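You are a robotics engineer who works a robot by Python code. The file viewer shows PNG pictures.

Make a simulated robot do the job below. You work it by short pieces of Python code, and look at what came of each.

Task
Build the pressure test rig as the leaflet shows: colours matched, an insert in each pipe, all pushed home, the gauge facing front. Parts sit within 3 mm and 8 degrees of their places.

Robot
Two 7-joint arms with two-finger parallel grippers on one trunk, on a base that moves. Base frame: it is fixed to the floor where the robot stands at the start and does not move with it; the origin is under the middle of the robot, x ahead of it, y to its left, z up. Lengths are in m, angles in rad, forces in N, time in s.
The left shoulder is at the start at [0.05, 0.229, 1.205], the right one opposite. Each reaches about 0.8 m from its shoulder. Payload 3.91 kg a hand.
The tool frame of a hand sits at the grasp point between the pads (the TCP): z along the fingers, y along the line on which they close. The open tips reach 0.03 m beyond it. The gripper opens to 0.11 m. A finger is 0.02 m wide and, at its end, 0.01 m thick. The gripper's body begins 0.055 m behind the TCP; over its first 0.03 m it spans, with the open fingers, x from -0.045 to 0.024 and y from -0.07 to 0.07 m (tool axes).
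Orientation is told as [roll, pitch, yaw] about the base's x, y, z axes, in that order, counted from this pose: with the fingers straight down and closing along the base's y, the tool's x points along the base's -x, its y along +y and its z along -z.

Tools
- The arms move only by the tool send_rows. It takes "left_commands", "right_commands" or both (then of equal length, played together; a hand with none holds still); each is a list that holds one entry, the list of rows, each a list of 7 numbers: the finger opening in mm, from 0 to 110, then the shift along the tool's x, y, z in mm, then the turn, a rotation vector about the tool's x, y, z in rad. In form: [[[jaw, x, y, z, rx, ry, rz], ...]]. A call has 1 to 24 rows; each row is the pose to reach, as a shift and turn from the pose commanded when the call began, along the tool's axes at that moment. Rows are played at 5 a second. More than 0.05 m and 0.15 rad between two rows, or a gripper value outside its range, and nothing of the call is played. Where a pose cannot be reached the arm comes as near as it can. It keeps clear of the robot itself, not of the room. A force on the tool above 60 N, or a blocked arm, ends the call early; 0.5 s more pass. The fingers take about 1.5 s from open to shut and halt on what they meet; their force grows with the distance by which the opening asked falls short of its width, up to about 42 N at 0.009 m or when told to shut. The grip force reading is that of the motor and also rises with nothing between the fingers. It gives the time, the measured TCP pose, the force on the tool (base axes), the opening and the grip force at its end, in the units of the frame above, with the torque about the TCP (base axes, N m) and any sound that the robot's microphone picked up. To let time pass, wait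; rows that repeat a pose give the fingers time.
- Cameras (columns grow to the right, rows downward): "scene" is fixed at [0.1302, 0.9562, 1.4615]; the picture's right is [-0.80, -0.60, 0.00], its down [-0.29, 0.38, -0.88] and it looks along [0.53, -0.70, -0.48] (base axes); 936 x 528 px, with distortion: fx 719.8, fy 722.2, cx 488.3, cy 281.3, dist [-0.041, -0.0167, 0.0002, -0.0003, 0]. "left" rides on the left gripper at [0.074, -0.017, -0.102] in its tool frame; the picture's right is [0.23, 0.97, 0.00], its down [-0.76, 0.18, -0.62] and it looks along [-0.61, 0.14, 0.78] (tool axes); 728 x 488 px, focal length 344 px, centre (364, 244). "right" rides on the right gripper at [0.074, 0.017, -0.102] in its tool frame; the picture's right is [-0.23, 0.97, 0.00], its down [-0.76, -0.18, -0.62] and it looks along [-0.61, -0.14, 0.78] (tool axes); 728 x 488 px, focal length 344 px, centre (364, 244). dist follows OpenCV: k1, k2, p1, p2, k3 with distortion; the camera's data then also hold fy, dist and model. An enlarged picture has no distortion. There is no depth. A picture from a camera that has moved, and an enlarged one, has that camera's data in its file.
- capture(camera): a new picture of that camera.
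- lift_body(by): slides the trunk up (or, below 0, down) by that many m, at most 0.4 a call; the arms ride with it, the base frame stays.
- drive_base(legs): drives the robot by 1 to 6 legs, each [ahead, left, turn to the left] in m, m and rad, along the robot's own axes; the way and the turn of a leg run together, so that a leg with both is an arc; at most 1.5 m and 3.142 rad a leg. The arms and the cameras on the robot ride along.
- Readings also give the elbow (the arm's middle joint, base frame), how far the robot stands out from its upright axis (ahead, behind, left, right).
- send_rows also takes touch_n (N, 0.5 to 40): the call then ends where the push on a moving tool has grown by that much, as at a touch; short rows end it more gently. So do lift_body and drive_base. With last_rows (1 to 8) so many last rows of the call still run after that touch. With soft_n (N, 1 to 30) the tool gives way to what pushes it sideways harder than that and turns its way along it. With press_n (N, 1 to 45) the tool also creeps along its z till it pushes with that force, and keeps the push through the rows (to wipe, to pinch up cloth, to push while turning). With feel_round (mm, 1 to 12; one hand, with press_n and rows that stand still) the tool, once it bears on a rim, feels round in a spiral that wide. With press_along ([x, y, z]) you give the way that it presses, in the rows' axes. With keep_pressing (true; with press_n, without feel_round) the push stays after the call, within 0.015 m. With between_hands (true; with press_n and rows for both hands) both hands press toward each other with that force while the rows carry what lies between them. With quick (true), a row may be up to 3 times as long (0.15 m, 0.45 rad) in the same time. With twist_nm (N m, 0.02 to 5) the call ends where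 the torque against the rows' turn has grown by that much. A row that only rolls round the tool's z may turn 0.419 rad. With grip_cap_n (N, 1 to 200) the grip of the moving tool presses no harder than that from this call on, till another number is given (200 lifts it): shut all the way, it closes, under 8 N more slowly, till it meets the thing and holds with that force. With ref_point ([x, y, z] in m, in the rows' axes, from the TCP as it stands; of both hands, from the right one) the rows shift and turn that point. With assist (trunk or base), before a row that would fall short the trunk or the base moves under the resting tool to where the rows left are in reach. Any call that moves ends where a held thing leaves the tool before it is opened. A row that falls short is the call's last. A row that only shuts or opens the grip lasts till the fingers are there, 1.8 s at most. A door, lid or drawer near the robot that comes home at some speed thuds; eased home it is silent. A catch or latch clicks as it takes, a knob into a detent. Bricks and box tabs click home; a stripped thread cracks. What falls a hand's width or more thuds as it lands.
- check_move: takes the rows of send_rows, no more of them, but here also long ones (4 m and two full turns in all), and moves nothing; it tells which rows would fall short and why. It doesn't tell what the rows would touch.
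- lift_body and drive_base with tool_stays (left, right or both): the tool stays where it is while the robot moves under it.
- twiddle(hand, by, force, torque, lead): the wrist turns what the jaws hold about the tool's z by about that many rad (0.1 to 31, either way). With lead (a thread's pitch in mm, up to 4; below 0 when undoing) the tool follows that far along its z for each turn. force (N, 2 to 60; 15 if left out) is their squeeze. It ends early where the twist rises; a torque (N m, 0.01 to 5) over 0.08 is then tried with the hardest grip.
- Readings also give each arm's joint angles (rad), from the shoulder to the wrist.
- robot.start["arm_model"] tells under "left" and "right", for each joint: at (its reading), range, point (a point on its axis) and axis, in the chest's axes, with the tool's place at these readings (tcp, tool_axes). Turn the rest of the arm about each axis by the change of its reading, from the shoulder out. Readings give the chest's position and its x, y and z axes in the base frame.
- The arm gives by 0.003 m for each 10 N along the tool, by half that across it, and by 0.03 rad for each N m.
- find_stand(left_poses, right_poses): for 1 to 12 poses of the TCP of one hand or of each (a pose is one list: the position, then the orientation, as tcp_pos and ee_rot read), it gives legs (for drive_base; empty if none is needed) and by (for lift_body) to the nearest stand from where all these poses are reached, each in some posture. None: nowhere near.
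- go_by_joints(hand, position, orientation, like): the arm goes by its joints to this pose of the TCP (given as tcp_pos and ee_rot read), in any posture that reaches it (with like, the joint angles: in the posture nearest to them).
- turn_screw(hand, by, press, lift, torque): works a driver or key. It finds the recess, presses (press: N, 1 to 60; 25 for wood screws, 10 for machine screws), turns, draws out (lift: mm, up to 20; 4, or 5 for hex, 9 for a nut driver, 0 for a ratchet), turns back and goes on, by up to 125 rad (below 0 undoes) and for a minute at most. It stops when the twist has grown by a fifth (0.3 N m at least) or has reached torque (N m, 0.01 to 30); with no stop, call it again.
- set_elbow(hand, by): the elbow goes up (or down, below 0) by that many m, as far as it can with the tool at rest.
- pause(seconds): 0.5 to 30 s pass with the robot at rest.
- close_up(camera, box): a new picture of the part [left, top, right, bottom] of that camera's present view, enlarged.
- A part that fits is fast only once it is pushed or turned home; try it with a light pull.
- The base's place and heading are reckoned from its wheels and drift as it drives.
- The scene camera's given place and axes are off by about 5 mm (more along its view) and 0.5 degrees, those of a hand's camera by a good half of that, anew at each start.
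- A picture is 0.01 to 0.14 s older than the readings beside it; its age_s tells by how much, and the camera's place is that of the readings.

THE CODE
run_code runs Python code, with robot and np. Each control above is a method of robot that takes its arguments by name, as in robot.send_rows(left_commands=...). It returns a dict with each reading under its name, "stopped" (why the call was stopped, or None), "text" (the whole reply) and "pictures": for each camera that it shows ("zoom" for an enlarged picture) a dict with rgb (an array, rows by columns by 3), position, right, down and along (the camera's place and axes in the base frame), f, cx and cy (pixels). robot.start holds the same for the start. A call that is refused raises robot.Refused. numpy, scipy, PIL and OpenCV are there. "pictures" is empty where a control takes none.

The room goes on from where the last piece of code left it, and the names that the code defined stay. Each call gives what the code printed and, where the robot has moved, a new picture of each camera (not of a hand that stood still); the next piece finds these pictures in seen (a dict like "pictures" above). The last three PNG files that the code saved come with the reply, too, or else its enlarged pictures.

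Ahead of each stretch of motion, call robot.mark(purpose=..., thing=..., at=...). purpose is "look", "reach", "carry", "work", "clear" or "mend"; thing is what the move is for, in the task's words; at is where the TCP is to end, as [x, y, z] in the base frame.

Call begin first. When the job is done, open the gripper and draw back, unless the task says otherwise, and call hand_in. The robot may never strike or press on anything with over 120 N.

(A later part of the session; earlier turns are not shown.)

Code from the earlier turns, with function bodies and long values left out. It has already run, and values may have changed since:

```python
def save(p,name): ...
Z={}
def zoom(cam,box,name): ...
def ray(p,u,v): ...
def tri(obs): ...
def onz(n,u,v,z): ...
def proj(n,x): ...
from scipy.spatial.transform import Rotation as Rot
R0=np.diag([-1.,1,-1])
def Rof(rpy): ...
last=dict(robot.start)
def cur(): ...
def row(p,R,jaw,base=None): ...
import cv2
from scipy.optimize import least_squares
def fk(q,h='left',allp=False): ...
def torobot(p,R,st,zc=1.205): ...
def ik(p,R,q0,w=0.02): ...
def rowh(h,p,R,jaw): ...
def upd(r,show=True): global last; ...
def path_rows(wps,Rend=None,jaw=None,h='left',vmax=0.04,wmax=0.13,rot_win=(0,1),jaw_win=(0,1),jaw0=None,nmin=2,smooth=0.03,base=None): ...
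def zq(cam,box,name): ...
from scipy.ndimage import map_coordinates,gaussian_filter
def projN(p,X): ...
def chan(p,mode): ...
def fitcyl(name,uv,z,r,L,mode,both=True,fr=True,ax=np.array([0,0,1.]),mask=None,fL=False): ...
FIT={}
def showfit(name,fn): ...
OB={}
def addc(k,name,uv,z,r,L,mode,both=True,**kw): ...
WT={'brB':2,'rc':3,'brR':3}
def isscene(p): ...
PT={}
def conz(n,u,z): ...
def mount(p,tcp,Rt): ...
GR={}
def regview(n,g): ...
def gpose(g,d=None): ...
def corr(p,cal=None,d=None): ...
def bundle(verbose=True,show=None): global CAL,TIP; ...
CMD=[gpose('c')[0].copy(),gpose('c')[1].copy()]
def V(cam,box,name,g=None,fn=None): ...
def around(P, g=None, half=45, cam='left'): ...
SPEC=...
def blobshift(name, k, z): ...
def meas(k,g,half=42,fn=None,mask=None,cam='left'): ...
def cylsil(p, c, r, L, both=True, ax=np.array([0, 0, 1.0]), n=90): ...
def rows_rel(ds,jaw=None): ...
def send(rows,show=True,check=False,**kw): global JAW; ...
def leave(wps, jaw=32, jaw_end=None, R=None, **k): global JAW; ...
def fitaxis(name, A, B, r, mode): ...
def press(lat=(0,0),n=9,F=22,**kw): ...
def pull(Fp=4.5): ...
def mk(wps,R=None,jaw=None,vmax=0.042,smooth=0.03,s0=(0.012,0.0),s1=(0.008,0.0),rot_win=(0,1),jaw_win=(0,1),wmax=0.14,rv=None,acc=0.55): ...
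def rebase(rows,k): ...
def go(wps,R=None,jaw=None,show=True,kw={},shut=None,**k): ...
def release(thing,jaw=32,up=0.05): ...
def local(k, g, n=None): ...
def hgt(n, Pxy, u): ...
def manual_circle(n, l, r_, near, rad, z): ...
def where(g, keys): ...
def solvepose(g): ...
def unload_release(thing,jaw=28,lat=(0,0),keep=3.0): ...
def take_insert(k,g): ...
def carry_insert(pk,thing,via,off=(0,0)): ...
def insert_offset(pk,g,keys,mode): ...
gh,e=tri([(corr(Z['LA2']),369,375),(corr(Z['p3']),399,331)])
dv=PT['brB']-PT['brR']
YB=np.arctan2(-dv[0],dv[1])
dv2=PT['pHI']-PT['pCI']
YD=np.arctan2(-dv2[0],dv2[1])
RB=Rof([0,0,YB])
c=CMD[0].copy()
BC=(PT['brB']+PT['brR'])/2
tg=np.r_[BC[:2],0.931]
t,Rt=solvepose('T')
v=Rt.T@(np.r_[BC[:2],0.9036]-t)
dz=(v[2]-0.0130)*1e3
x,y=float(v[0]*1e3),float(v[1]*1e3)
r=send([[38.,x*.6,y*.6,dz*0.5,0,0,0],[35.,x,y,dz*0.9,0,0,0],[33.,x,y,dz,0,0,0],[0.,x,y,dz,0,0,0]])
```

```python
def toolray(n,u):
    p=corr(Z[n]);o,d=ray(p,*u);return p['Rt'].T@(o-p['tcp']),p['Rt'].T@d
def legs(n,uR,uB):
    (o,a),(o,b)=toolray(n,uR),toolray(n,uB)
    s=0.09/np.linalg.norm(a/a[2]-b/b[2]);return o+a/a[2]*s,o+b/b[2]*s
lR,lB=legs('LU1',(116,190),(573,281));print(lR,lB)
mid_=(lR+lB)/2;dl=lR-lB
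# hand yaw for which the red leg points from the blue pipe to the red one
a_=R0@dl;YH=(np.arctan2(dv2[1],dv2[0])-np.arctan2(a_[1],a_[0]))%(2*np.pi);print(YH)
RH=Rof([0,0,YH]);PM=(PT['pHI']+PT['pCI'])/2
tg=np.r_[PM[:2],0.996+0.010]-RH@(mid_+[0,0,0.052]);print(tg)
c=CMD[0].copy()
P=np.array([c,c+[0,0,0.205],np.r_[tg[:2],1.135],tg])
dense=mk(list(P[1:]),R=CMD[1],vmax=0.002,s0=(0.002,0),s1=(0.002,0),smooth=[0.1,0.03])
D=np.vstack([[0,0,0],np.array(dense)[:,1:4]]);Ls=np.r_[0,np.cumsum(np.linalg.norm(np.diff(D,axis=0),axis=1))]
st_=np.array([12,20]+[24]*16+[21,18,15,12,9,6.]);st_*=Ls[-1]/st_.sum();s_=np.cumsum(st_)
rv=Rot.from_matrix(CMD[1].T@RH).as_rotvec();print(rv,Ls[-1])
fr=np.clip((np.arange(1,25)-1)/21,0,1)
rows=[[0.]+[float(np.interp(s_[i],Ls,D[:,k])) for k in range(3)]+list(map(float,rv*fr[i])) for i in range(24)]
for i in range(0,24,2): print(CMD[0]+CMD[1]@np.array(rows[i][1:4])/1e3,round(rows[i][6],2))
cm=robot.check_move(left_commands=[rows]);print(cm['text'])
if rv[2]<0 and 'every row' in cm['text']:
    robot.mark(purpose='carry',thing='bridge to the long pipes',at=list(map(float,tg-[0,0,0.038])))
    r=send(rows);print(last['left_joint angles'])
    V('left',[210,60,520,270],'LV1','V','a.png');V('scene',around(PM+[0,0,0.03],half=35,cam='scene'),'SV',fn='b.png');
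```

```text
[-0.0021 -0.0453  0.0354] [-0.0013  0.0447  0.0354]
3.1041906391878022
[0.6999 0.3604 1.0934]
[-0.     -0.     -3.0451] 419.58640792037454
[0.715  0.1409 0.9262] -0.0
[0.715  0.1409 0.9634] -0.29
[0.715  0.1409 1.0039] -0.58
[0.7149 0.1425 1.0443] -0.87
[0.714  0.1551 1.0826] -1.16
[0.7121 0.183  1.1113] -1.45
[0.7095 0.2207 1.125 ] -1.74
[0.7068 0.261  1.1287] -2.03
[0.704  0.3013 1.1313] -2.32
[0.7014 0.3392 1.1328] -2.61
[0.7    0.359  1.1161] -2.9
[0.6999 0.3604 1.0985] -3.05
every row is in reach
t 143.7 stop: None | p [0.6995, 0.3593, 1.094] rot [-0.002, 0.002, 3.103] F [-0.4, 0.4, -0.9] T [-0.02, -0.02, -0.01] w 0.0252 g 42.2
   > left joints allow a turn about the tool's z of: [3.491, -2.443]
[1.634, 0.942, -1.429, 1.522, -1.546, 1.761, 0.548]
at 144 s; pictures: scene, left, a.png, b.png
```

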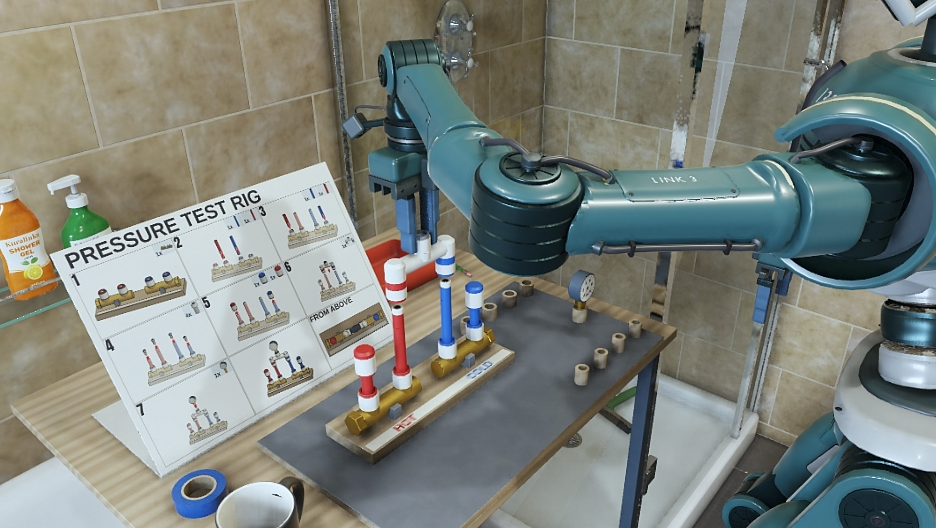

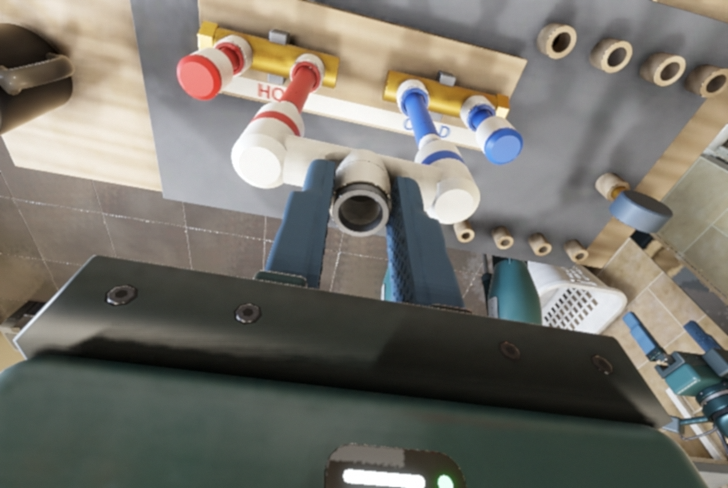

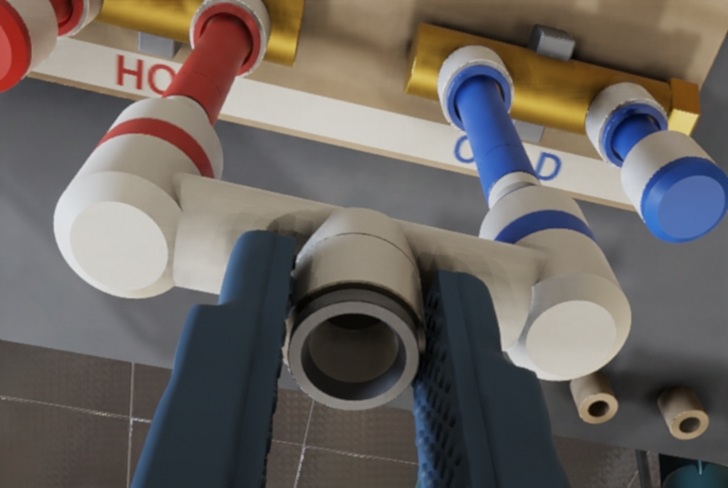

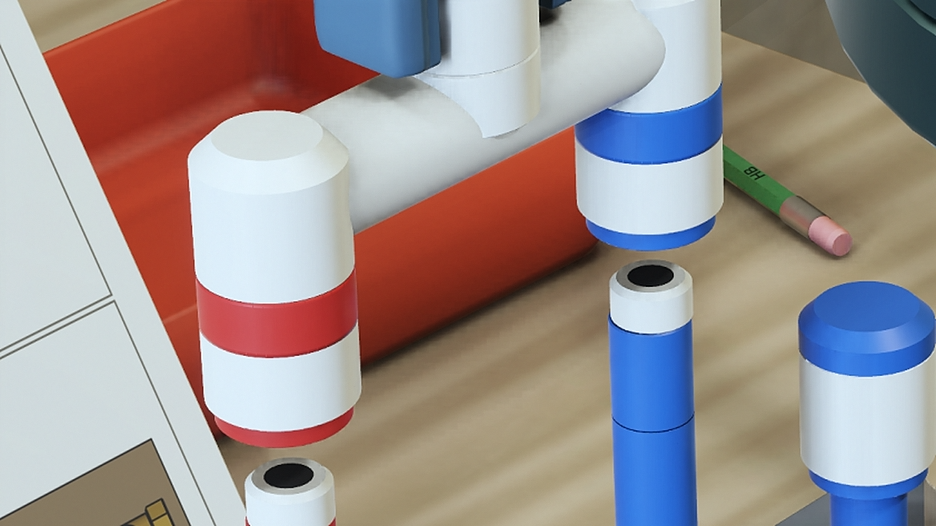

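```python
def meas_sock(k,g,half=30):
    n='L_%s_%s'%(g,k);V('left',around(PT[k],g,half),n,g);FIT.pop(n,None);p=Z[n];pc=corr(p)
    r_,L,m,_=SPEC[k];u0=projN(pc,PT[k]);up=projN(pc,PT[k]+[0,0,0.02])-u0;up/=np.linalg.norm(up);rp=0.0075*p['f']/((PT[k]-pc['position'])@pc['along'])
    nn=np.array([up[1],-up[0]]);mask=lambda q:((q-u0)@up<0)|(np.abs((q-u0)@nn)>rp*1.3)
    I=gaussian_filter(chan(p,m),2.0);q,nr=cylsil(p,onz(n,*u0,PT[k][2]),r_,L,True);ok=mask(q);q,nr=q[ok],nr[ok];best=(-1e9,0,0)
    for du in range(-40,41,2):
        for dv in range(-40,41,2):
            a=q+[du,dv]-3*nr;b=q+[du,dv]+3*nr
            sc=np.mean(map_coordinates(I,[a[:,1],a[:,0]],order=1,mode='nearest')-map_coordinates(I,[b[:,1],b[:,0]],order=1,mode='nearest'))
            if sc>best[0]: best=(sc,du,dv)
    u0=u0+best[1:];addc(k,n,u0,PT[k][2],r_,L,m,True,mask=mask);return n
n1=meas_sock('hi','V');n2=meas_sock('ci','V')
GR['V']['d'][:]=0
def solvepose2(g,sig=0.002):
    ob=[(k,n,u) for k in OB for n,u in OB[k].items() if Z[n].get('g')==g]
    def f(d):
        res=list(d[:3]/[sig,sig,0.001])+list(d[3:]/0.0018)
        for k,n,u in ob:
            p=corr(Z[n],d=d);res+=list((projN(p,PT[k])-u)/p['f']*((PT[k]-p['position'])@p['along'])/(0.00015*WT.get(k,1)))
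        return res
    s=least_squares(f,np.zeros(6),x_scale=1e-3);GR[g]['d']=s.x
    print('pose',g,gpose(g)[0],'d',np.round(s.x*1e3,2),'cost',round(s.cost,1),'cmd',CMD[0]);return gpose(g)
t,Rt=solvepose2('V')
lR2,lB2=legs('LV1',(119.5,246),(571.5,339));print(lR2,lB2)
for nm,l,pk,uv,m in(('R',lR2,'pHI',(284.5,414),'red'),('B',lB2,'pCI',(651,222),'blue')):
    W=t+Rt@(l+[0,0,0.052]);print(nm,'hand: pipe-leg',(PT[pk]+[0,0,0.008]-W)*1e3)
    b=fitcyl('SV',uv,W[2],0.0114,0.002,m,both='bot');print('   scene',b[0],b[2],'ray miss',tri([(corr(Z['SV']),*b[0]),(corr(Z['LV1']),*projN(corr(Z['LV1']),W))]),projN(corr(Z['SV']),W))
showfit(n1,'a.png');showfit(n2,'b.png');showfit('SV','c.png')
```

```text
hi L_V_hi [367.1 255.3] [0.6988 0.4058 0.9019] r 11.58 L 3.50 res 0.23 n 145
ci L_V_ci [369.1 248.2] [0.6968 0.3156 0.9019] r 11.45 L 3.50 res 0.24 n 160
pose V [0.6996 0.3592 1.0937] d [ 0.48  0.62 -0.57 -0.66 -0.06 -3.08] cost 4.1 cmd [0.6999 0.3604 1.0934]
[-0.0015 -0.0452  0.0354] [-0.0013  0.0448  0.0354]
R hand: pipe-leg [ -0.7002   1.1915 -10.2813]
   scene [284.5236 412.7297] 0.011536211023102216 ray miss (array([0.7007, 0.4043, 1.0075]), [np.float64(0.1), np.float64(0.1)]) [285.3479 419.8236]
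B hand: pipe-leg [  0.4237   1.1227 -10.1676]
   scene [650.8485 219.7433] 0.011585313839566288 ray miss (array([0.6969, 0.3149, 1.0074]), [np.float64(0.1), np.float64(0.1)]) [653.2368 226.1513]
at 144 s; pictures: a.png, b.png, c.png
```

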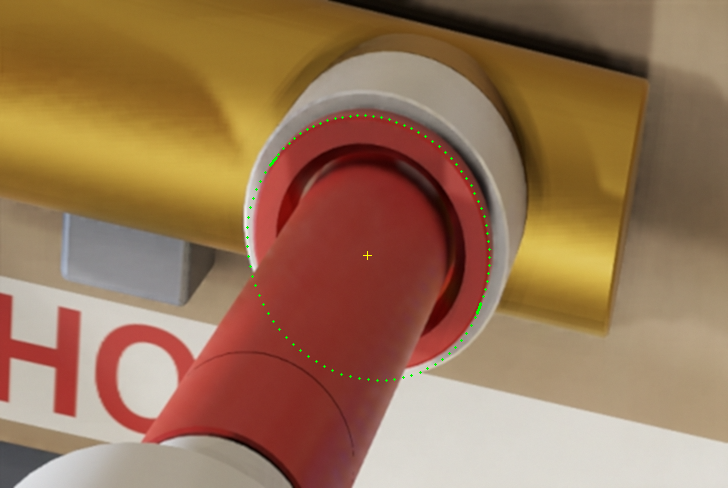

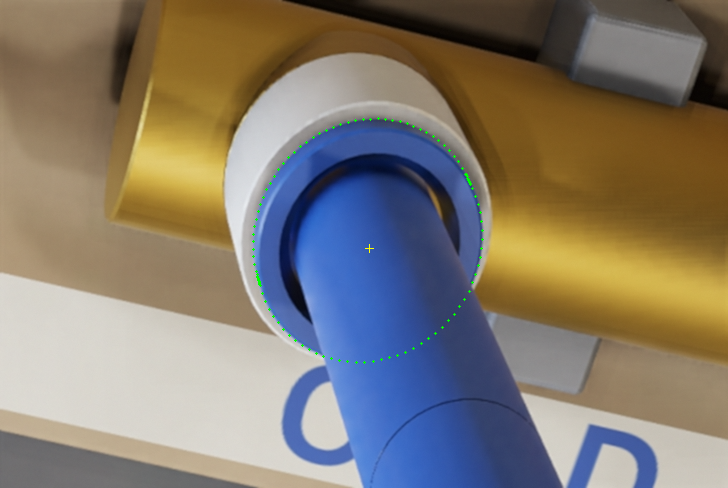

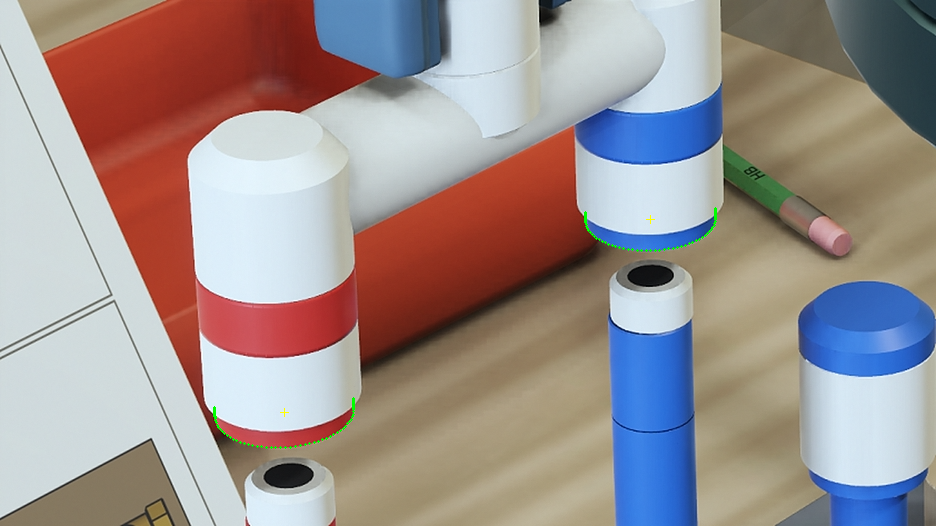

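```python
robot.mark(purpose='work',thing='push the bridge onto the long pipes',at=[0.6992,0.3603,1.054])
ds=[[-0.0003,0.0006,-0.003]]+[[-0.0004,0.0009,-z] for z in np.arange(0.008,0.0385,0.005)]
rows=rows_rel(ds)
for i,r_ in enumerate(rows): r_[6]=-0.009*min(1,(i+1)/2)
r=send(rows,touch_n=14)
V('scene',around(PM+[0,0,0.01],half=40,cam='scene'),'SW',fn='b.png');
```

```text
t 145.6 stop: None | p [0.698, 0.3607, 1.058] rot [0.0, 0.003, 3.111] F [1.4, 0.8, 0.7] T [0.01, -0.01, -0.03] w 0.0252 g 42.5
   > left joints allow a turn about the tool's z of: [3.491, -2.443]
at 146 s; pictures: scene, left, b.png
```

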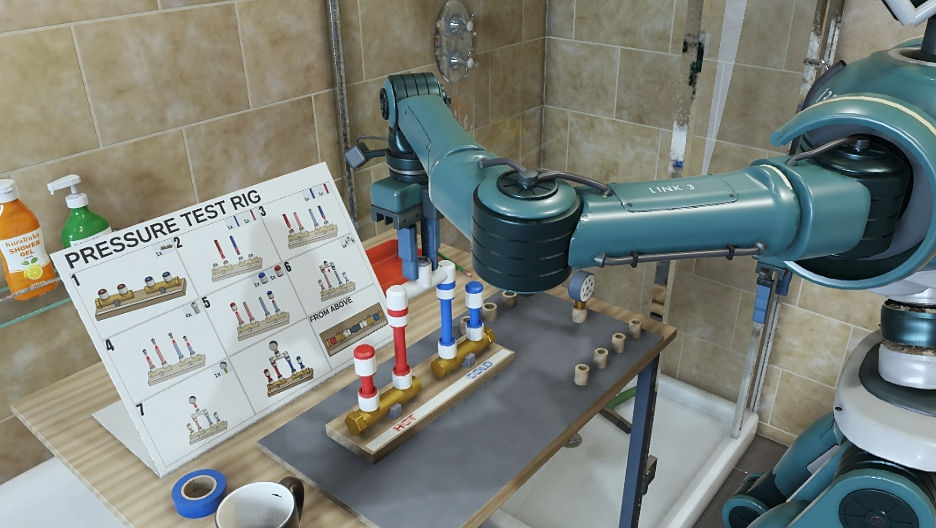

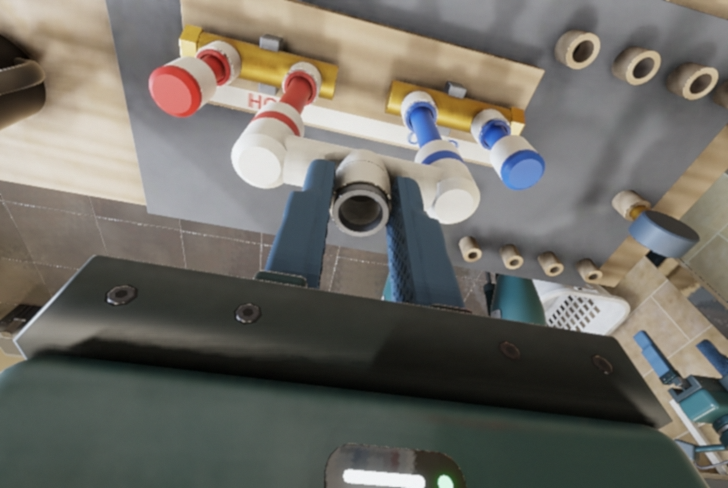

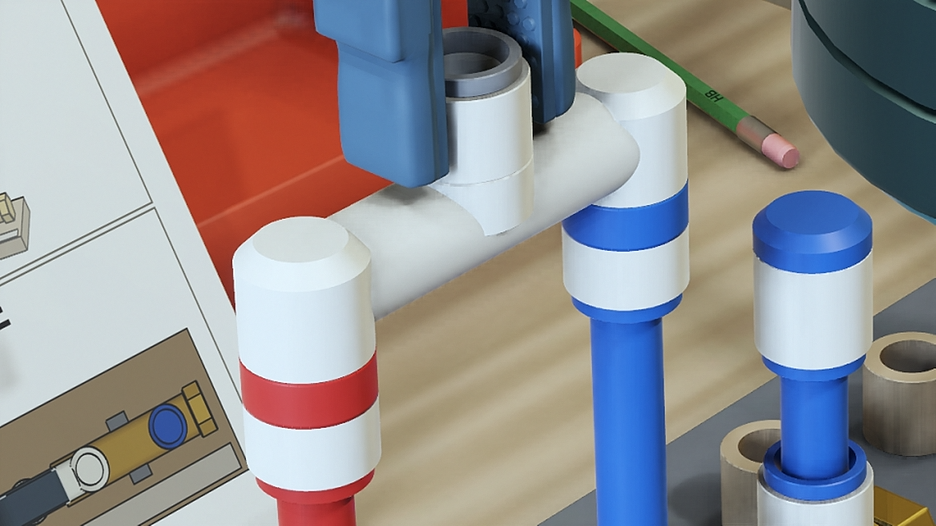

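```python
r=press((0.0003,0.0),8,F=36)
V('scene',around(PM+[0,0,0.01],half=40,cam='scene'),'SX',fn='a.png');
if 'snap' in r['text']:
    robot.mark(purpose='work',thing='light pull on the bridge',at=[0.6992,0.3603,1.057])
    pull(4.5)
    V('scene',around(PM+[0,0,0.01],half=40,cam='scene'),'SY',fn='b.png');
```

```text
t 147.4 stop: None | p [0.6989, 0.3612, 1.0563] rot [-0.002, 0.019, 3.113] F [-2.9, 4.9, 35.2] T [0.08, 0.17, -0.03] w 0.0252 g 41.5
   > left joints allow a turn about the tool's z of: [3.491, -2.443]
   > heard: snap
t 148.5 stop: None | p [0.6991, 0.3613, 1.0563] rot [-0.001, 0.01, 3.11] F [1.2, -3.1, -3.8] T [-0.02, -0.26, 0.02] w 0.0252 g 41.9
   > left joints allow a turn about the tool's z of: [3.491, -2.443]
mean [1.07, -2.52, -2.66]
at 149 s; pictures: scene, a.png, b.png
```

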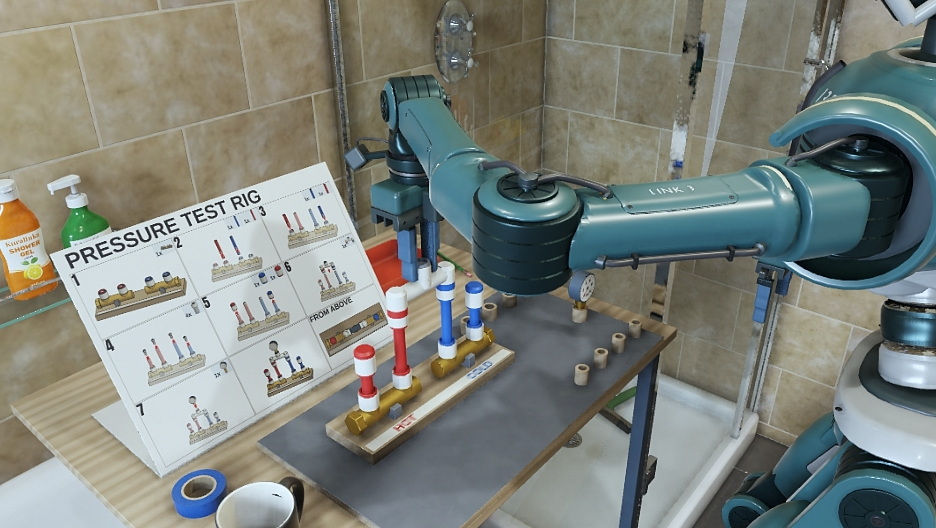

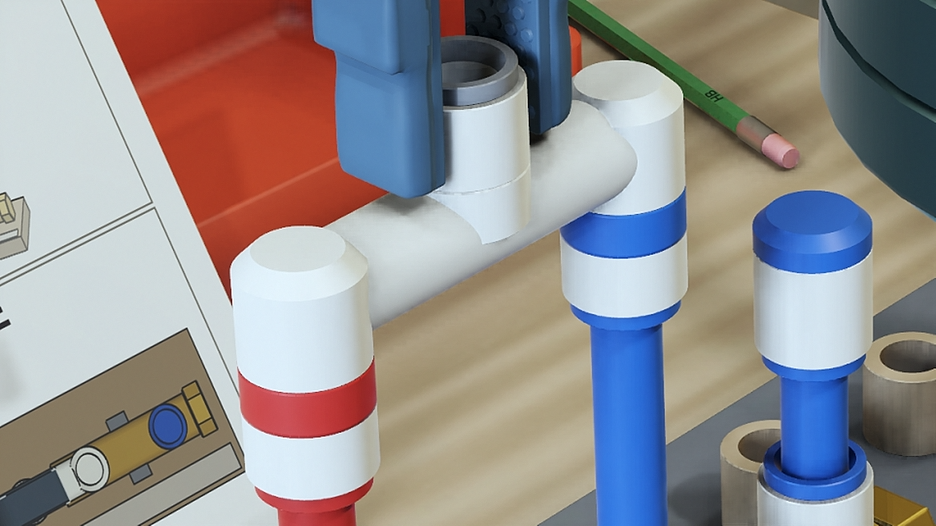

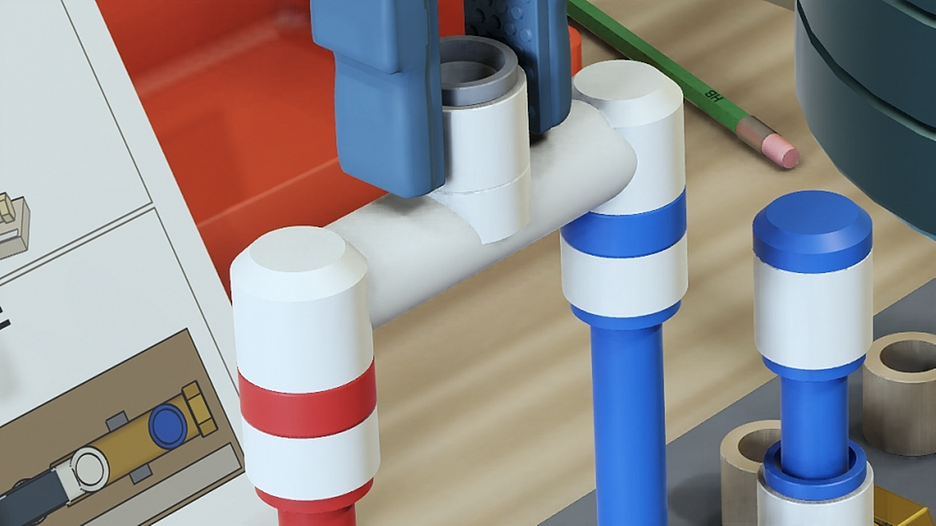

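```python
for nm,pk,uv,m in(('R','pHI',(314,483),'red'),('B','pCI',(626,303),'blue')):
    b=fitcyl('SY',uv,0.968,0.0114,0.002,m,both='bot',mask=lambda q:np.abs(q[:,0]-uv[0]-2)>40);print(nm,b[0],b[2],'collet z',hgt('SY',PT[pk][:2],b[0]))
print('leg tops',hgt('SY',PT['pHI'][:2],(298,248)),hgt('SY',PT['pCI'][:2],(627,80)),'boss',hgt('SY',PM[:2],(474,60)))
p=Z['p3'];pc=corr(p);im=np.asarray(p['rgb']).astype(float)
m_=((im.min(2)>150)).astype(np.uint8);m_[:, :385]=0;m_[:,515:]=0;m_[300:]=0;m_[:90]=0
cs,_=cv2.findContours(m_,cv2.RETR_EXTERNAL,cv2.CHAIN_APPROX_NONE);cnt=cv2.convexHull(max(cs,key=cv2.contourArea))[:,0,:]+0.5
def fdial(x):
    n=np.array([-np.cos(x[3])*np.cos(x[4]),-np.sin(x[3])*np.cos(x[4]),np.sin(x[4])]);res=[]
    for u in cnt:
        o,d=ray(pc,*u);Pp=o+d*((x[:3]-o)@n)/(d@n);res.append((np.linalg.norm(Pp-x[:3])-x[5])*1e3)
    side=np.array([-np.sin(x[3]),np.cos(x[3]),0]);return np.r_[res,((x[:3]-gh)@side)*1e3*3]
s=least_squares(fdial,[0.624,0.053,0.893,0,0,0.022],x_scale=[1e-3]*3+[1e-2]*2+[1e-3]);print('dial',s.x,np.std(s.fun),len(cnt))
DIAL=s.x
save(Z['LO2'],'a.png');V('left',[590,180,728,290],'LY2','Y','b.png');
```

```text
R [314.0691 480.8668] 0.01161397382345373 collet z 0.9692809246017868
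B [625.5293 297.865 ] 0.012334276632484313 collet z 0.970147804439258
leg tops 1.0210583232959318 1.0207597033917415 boss 1.0429539651191546
dial [ 0.6243  0.0517  0.8927 -0.0194  0.0009  0.0224] 0.038570614955660304 54
at 149 s; pictures: a.png, b.png
```

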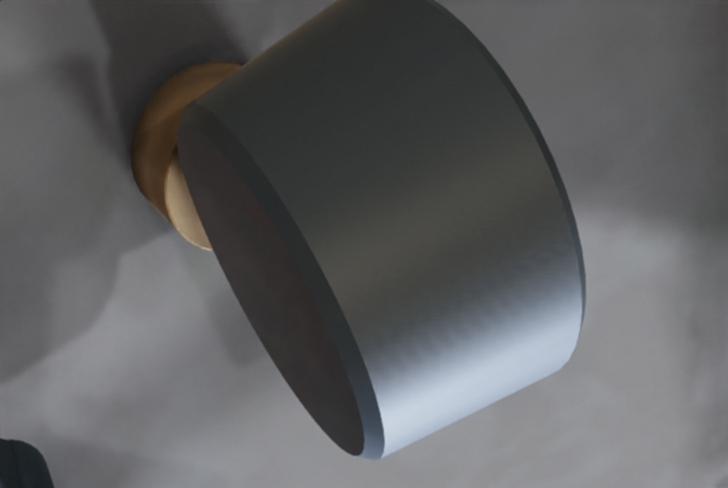

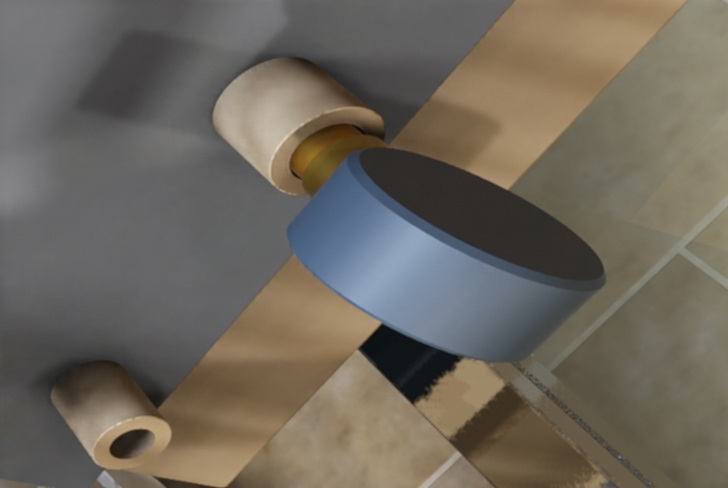

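```python
def markz(n,pk,col,row,rad=0.0075):
    pc=corr(Z[n]);c_=PT[pk][:2];v=pc['position'][:2]-c_;return hgt(n,c_+v/np.linalg.norm(v)*rad,(col,row))
print('long blue: mark',markz('SV','pCI',653,431.5),'collet',markz('SY','pCI',627,330,0.0114))
print('short blue: mark',markz('SK','pCO',470,414.5),'collet',markz('SN','pCO',470,425,0.0114))
print('long red: mark',markz('SD','pHI',480,434.5),'collet',markz('SY','pHI',316,512,0.0114))
print('short red: mark',markz('SA','pHO',485,436.5),'collet',markz('SR_','pHO',487,450,0.0114))
CMD[0][:2]=[0.6994,0.3612]
RG=Rof([0,0,np.pi-0.0194]);GC=np.array([0.6354,0.0515,0.8927]);c=CMD[0].copy();tg=GC+[0,0,0.020]
release('bridge',40)
robot.mark(purpose='reach',thing='gauge',at=list(map(float,tg)))
r=go([c+[0,0,0.05],tg+[0,0,0.115],tg],R=RG,jaw=68,smooth=[0.02,0.045],vmax=0.045,jaw_win=(0.15,0.7),rot_win=(0.1,0.8))
V('left',[240,100,490,290],'LZ1','Z','a.png');V('scene',around(GC+[0,0,-0.01],half=35,cam='scene'),'SZ',fn='b.png');
```

```text
long blue: mark 0.9687647834578395 collet 0.9690875727089991
short blue: mark 0.9286751723958966 collet 0.9293388384285229
long red: mark 0.9684950344449106 collet 0.9693175545174009
short red: mark 0.9284712614120096 collet 0.9292994890851729
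t 152.7 stop: None | p [0.6357, 0.0514, 0.9134] rot [0.0, 0.002, 3.118] F [0.5, 0.5, -0.4] T [0.01, 0.0, 0.0] w 0.068 g 0.1
   > left joints allow a turn about the tool's z of: [4.189, -1.745]
at 153 s; pictures: scene, left, a.png, b.png
```

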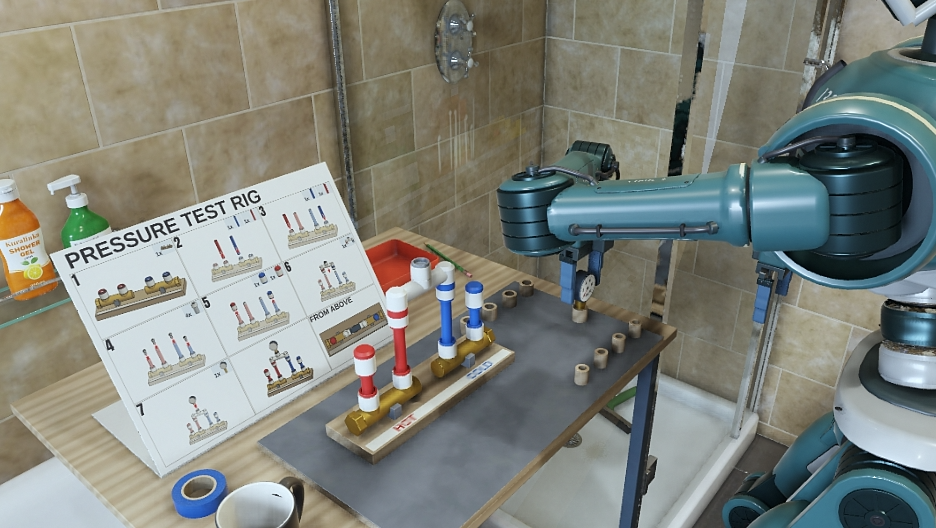

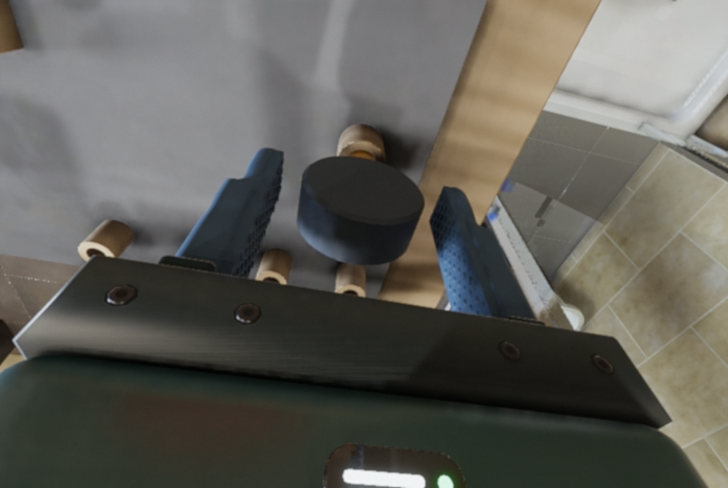

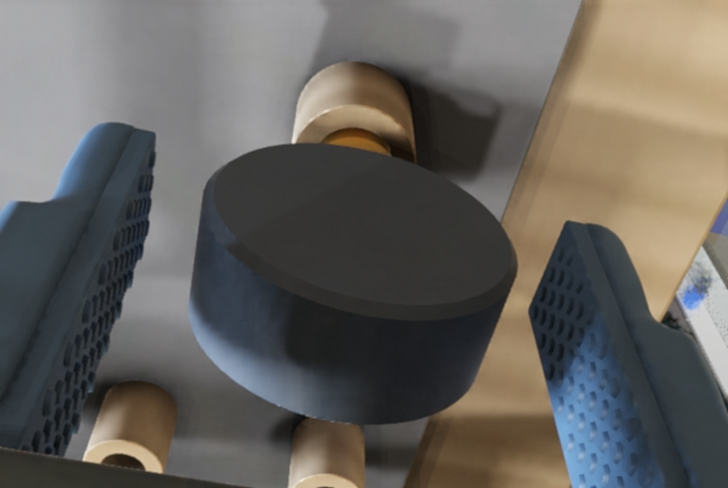

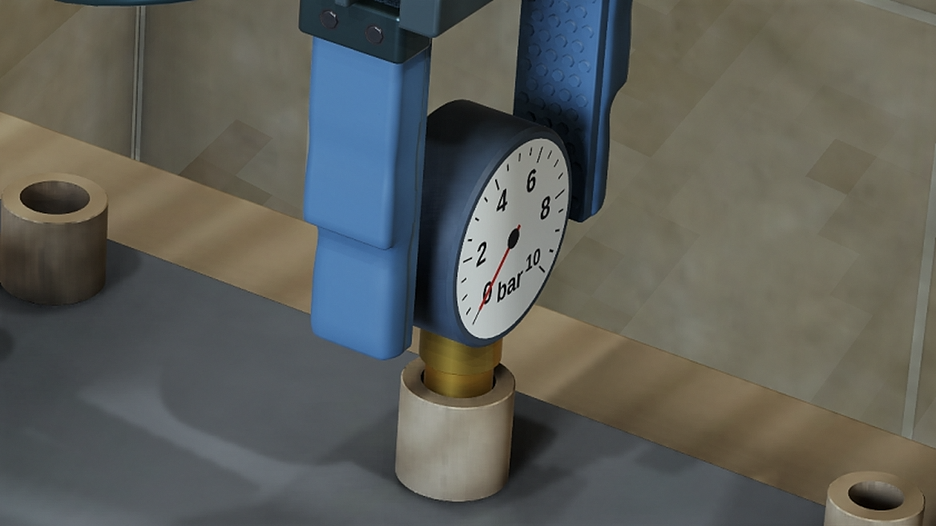

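```python
def gauge_pts(c,r=0.025,h=0.0105):
    a=np.linspace(0,2*np.pi,240);return np.vstack([np.c_[np.full(240,c[0]+s*h),c[1]+r*np.cos(a),c[2]+r*np.sin(a)] for s in(-0.9,0.9)])
pc=corr(Z['LZ1']);t,Rt=gpose('Z')
def fg(x):
    q=projN(pc,t+gauge_pts([x[0],x[1],0.0205],x[2])@Rt.T);return [q[:,0].min()-190,q[:,0].max()-518,q[:,1].max()-423,(q[:,1].min()-143)*0.3]
s=least_squares(fg,[0,0,0.025],x_scale=1e-3);print(s.x,s.fun)
y=float(s.x[1]*1e3)
r=send([[58.,0,y,0,0,0,0],[0.,0,y,0,0,0,0]])
V('left',[240,100,490,290],'La1','aa','c.png')
RF=Rof([0,0,np.pi+YD]);BS=np.r_[PM[:2],1.0428]
tg=BS+[0,0,0.008+0.0835]-RF@np.array([s.x[0],0,0]);print(tg)
robot.mark(purpose='carry',thing='gauge to the bridge',at=list(map(float,tg-[0,0,0.031])))
c=CMD[0].copy()
r=go([c+[0,0,0.17],np.array([0.68,0.26,1.175]),np.r_[tg[:2],1.175],tg],R=RF,vmax=0.046,smooth=[0.08,0.04,0.02],s0=(0.009,0.018),s1=(0.006,0.004),acc=0.6)
print(last['left_joint angles'])
V('left',[240,70,490,290],'Lb_1','bb','a.png');V('scene',around(BS+[0,0,0.025],half=35,cam='scene'),'Sbb',fn='b.png');
```

```text
[-0.0027 -0.0001  0.0252] [-0.2783  0.2702 -0.4425  1.6192]
t 154.5 stop: None | p [0.636, 0.0509, 0.9135] rot [0.0, 0.001, 3.127] F [0.2, 0.1, 0.0] T [-0.03, -0.04, -0.03] w 0.0487 g 42.1
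   > left joints allow a turn about the tool's z of: [4.189, -1.745]
[0.701  0.3607 1.1343]
t 158.3 stop: None | p [0.7008, 0.3599, 1.1333] rot [-0.002, 0.004, 3.117] F [0.3, 0.0, -0.6] T [0.01, 0.0, -0.01] w 0.0487 g 42.1
   > left joints allow a turn about the tool's z of: [3.491, -2.443]
[1.817, 0.92, -1.571, 1.473, -1.442, 1.775, 0.546]
at 158 s; pictures: scene, left, c.png, a.png, b.png
```

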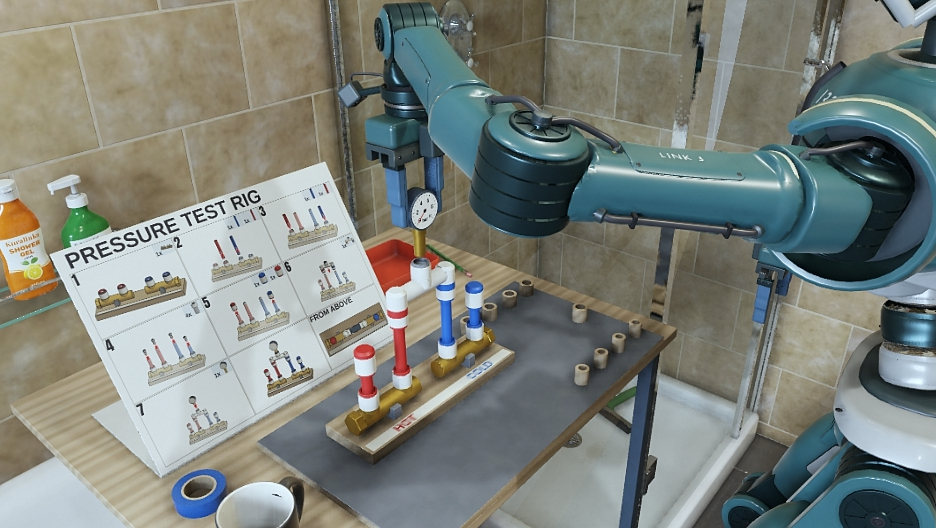

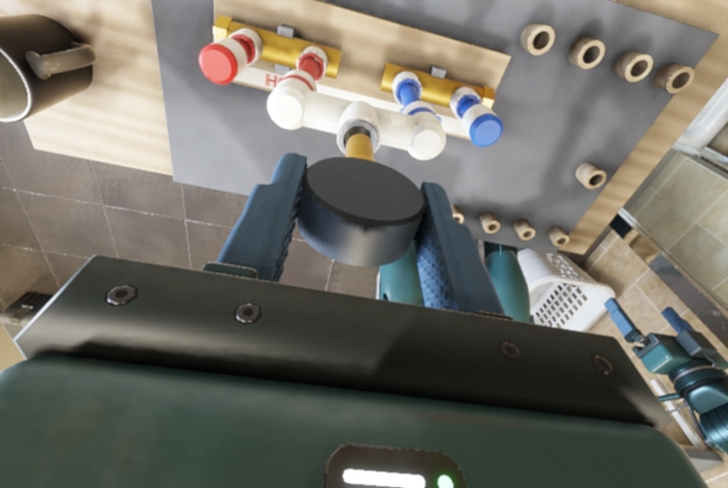

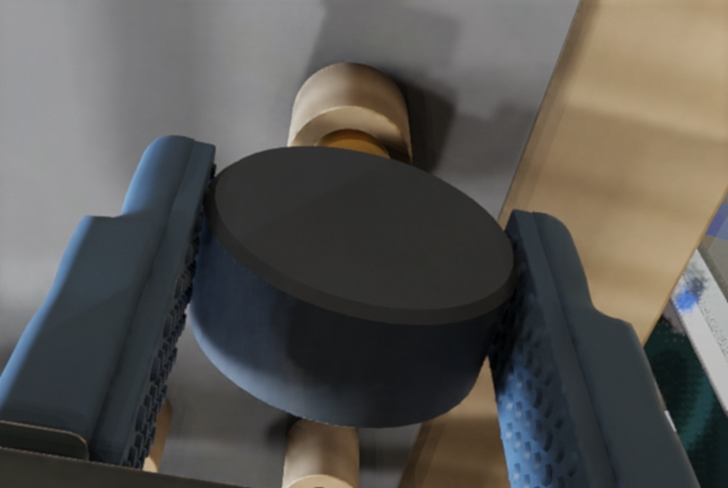

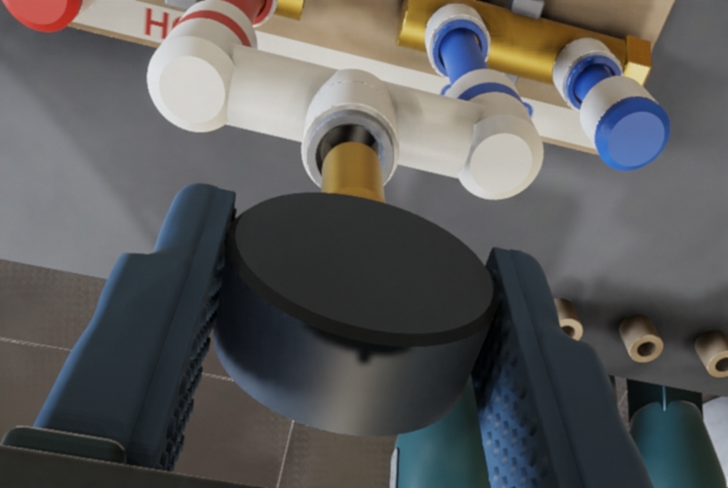

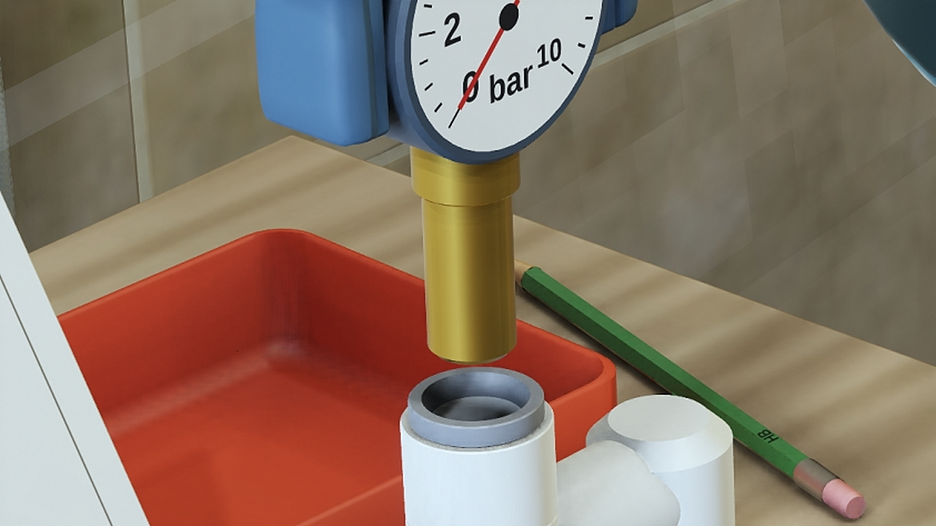

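```python
robot.mark(purpose='work',thing='push the gauge into the bridge',at=[0.7007,0.3605,1.102])
r=press((-0.0004,0.0003),12,F=24)
V('scene',around(BS+[0,0,0.02],half=40,cam='scene'),'Scc',fn='a.png');
if 'snap' in r['text']:
    robot.mark(purpose='work',thing='light pull on the gauge',at=[0.7007,0.3605,1.104])
    pull(5.5)
    V('scene',around(BS+[0,0,0.02],half=40,cam='scene'),'Sdd',fn='b.png');
```

```text
t 161.1 stop: None | p [0.7, 0.3597, 1.1016] rot [0.001, 0.01, 3.118] F [-1.1, 6.2, 22.1] T [0.03, 0.22, -0.02] w 0.0487 g 41.3
   > left joints allow a turn about the tool's z of: [3.491, -2.443]
   > heard: snap
t 162.2 stop: None | p [0.6994, 0.3618, 1.1039] rot [0.009, 0.007, 3.118] F [-1.3, 0.4, -8.1] T [-0.26, -0.13, -0.02] w 0.0487 g 42.2
   > left joints allow a turn about the tool's z of: [3.491, -2.443]
mean [-0.98, -0.03, -6.21]
at 162 s; pictures: scene, left, a.png, b.png
```

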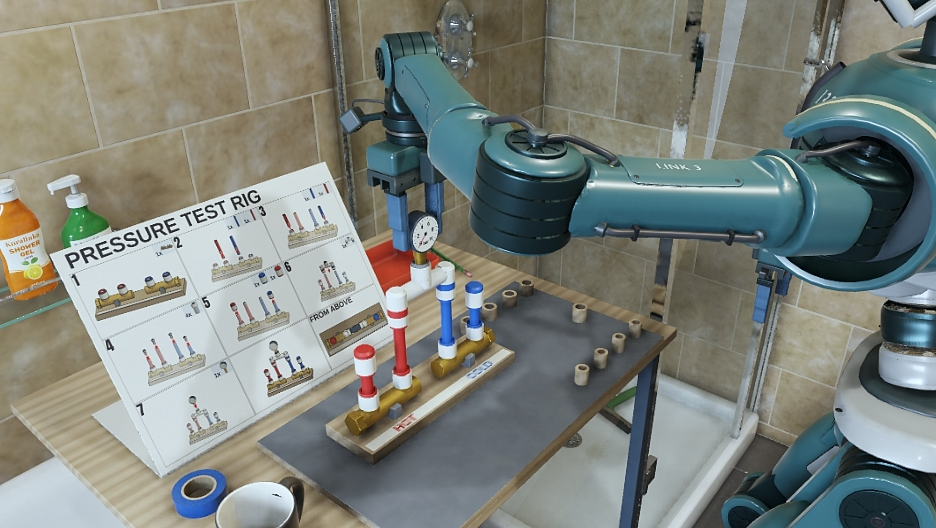

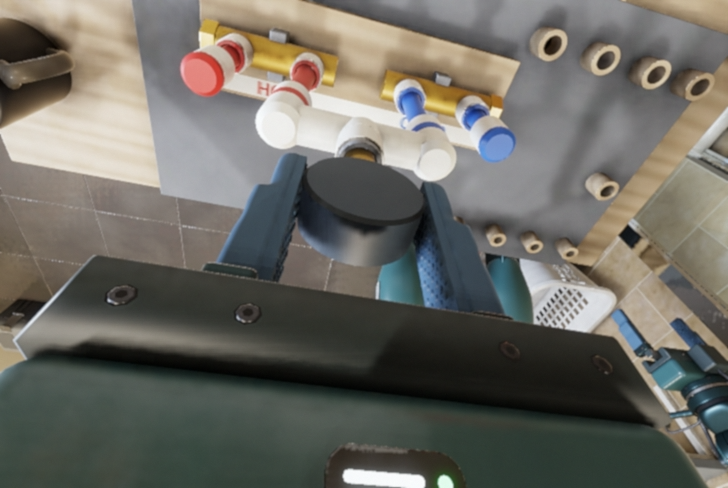

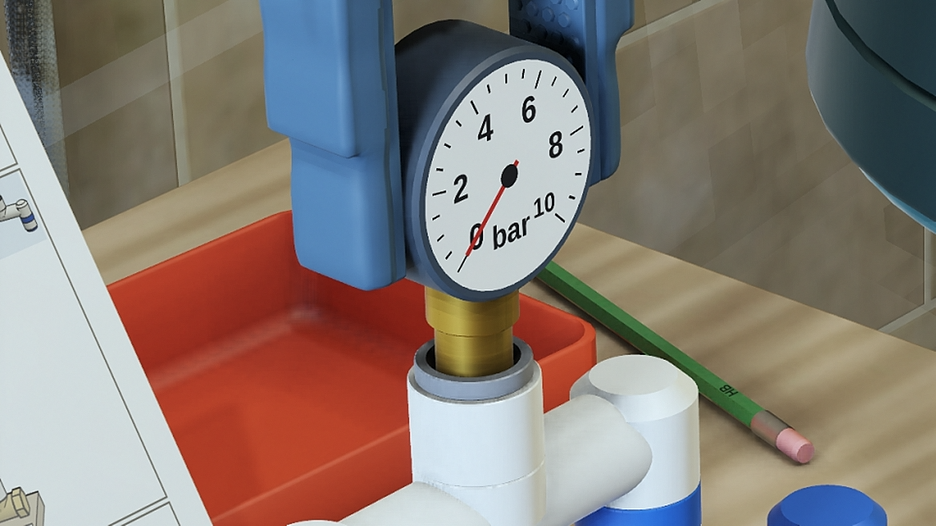

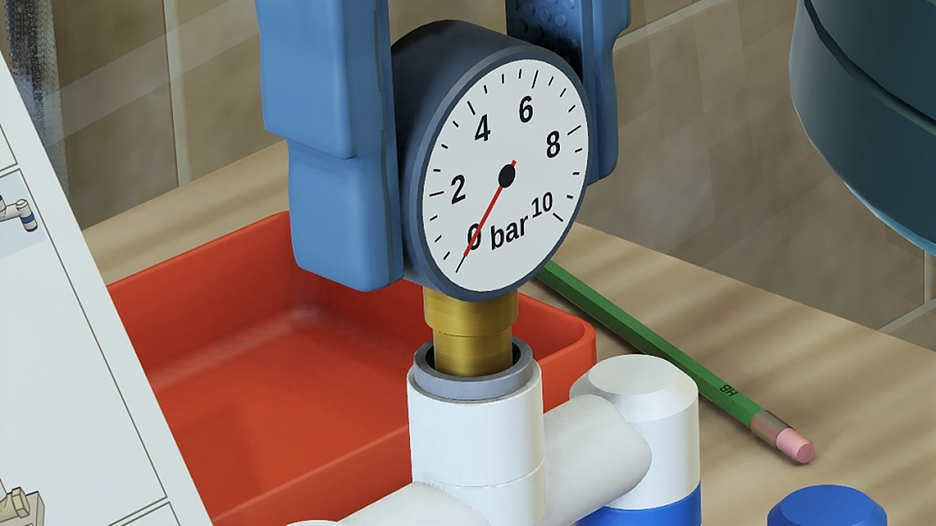

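```python
c=CMD[0].copy();end=np.array([0.53,0.30,1.17])
robot.mark(purpose='clear',thing='gauge; hand clear of the rig',at=list(map(float,end)))
send([[70.,0,0,0,0,0,0]],show=False)
r=go([c+[0,0,0.065],end],R=CMD[1].copy(),jaw=80,smooth=0.04,vmax=0.04)
V('scene',[300,190,620,470],'Sfin',fn='a.png');V('scene',around(BS+[0,0,0.02],half=40,cam='scene'),'Sg2',fn='b.png')
p=Z['Sg2'];pc=corr(p);im=np.asarray(p['rgb']).astype(float)
m_=((im.min(2)>150)).astype(np.uint8);m_[:, :410]=0;m_[:,600:]=0;m_[298:]=0;m_[:45]=0
cs,_=cv2.findContours(m_,cv2.RETR_EXTERNAL,cv2.CHAIN_APPROX_NONE);cnt=cv2.convexHull(max(cs,key=cv2.contourArea))[:,0,:]+0.5
def fd2(x):
    n=np.array([-np.cos(x[3])*np.cos(x[4]),-np.sin(x[3])*np.cos(x[4]),np.sin(x[4])]);res=[]
    for u in cnt:
        o,d=ray(pc,*u);Pp=o+d*((x[:3]-o)@n)/(d@n);res.append((np.linalg.norm(Pp-x[:3])-0.0224)*1e3)
    return np.array(res)
s=least_squares(fd2,[0.687,0.361,1.082,0,0],x_scale=[1e-3]*3+[1e-2]*2);print('dial',s.x,np.std(s.fun),'board yaw',YD)
V('scene',[0,100,700,528],'Sall',fn='c.png');
```

```text
t 166.1 stop: None | p [0.5307, 0.2999, 1.167] rot [0.006, 0.005, 3.12] F [-0.3, -1.2, -0.6] T [-0.01, 0.0, -0.01] w 0.0798 g 0.0
   > left joints allow a turn about the tool's z of: [4.014, -1.92]
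dial [ 0.6877  0.3606  1.0838 -0.0269 -0.0001] 0.03056544145134659 board yaw -0.029054994672435244
at 166 s; pictures: scene, left, a.png, b.png, c.png
```

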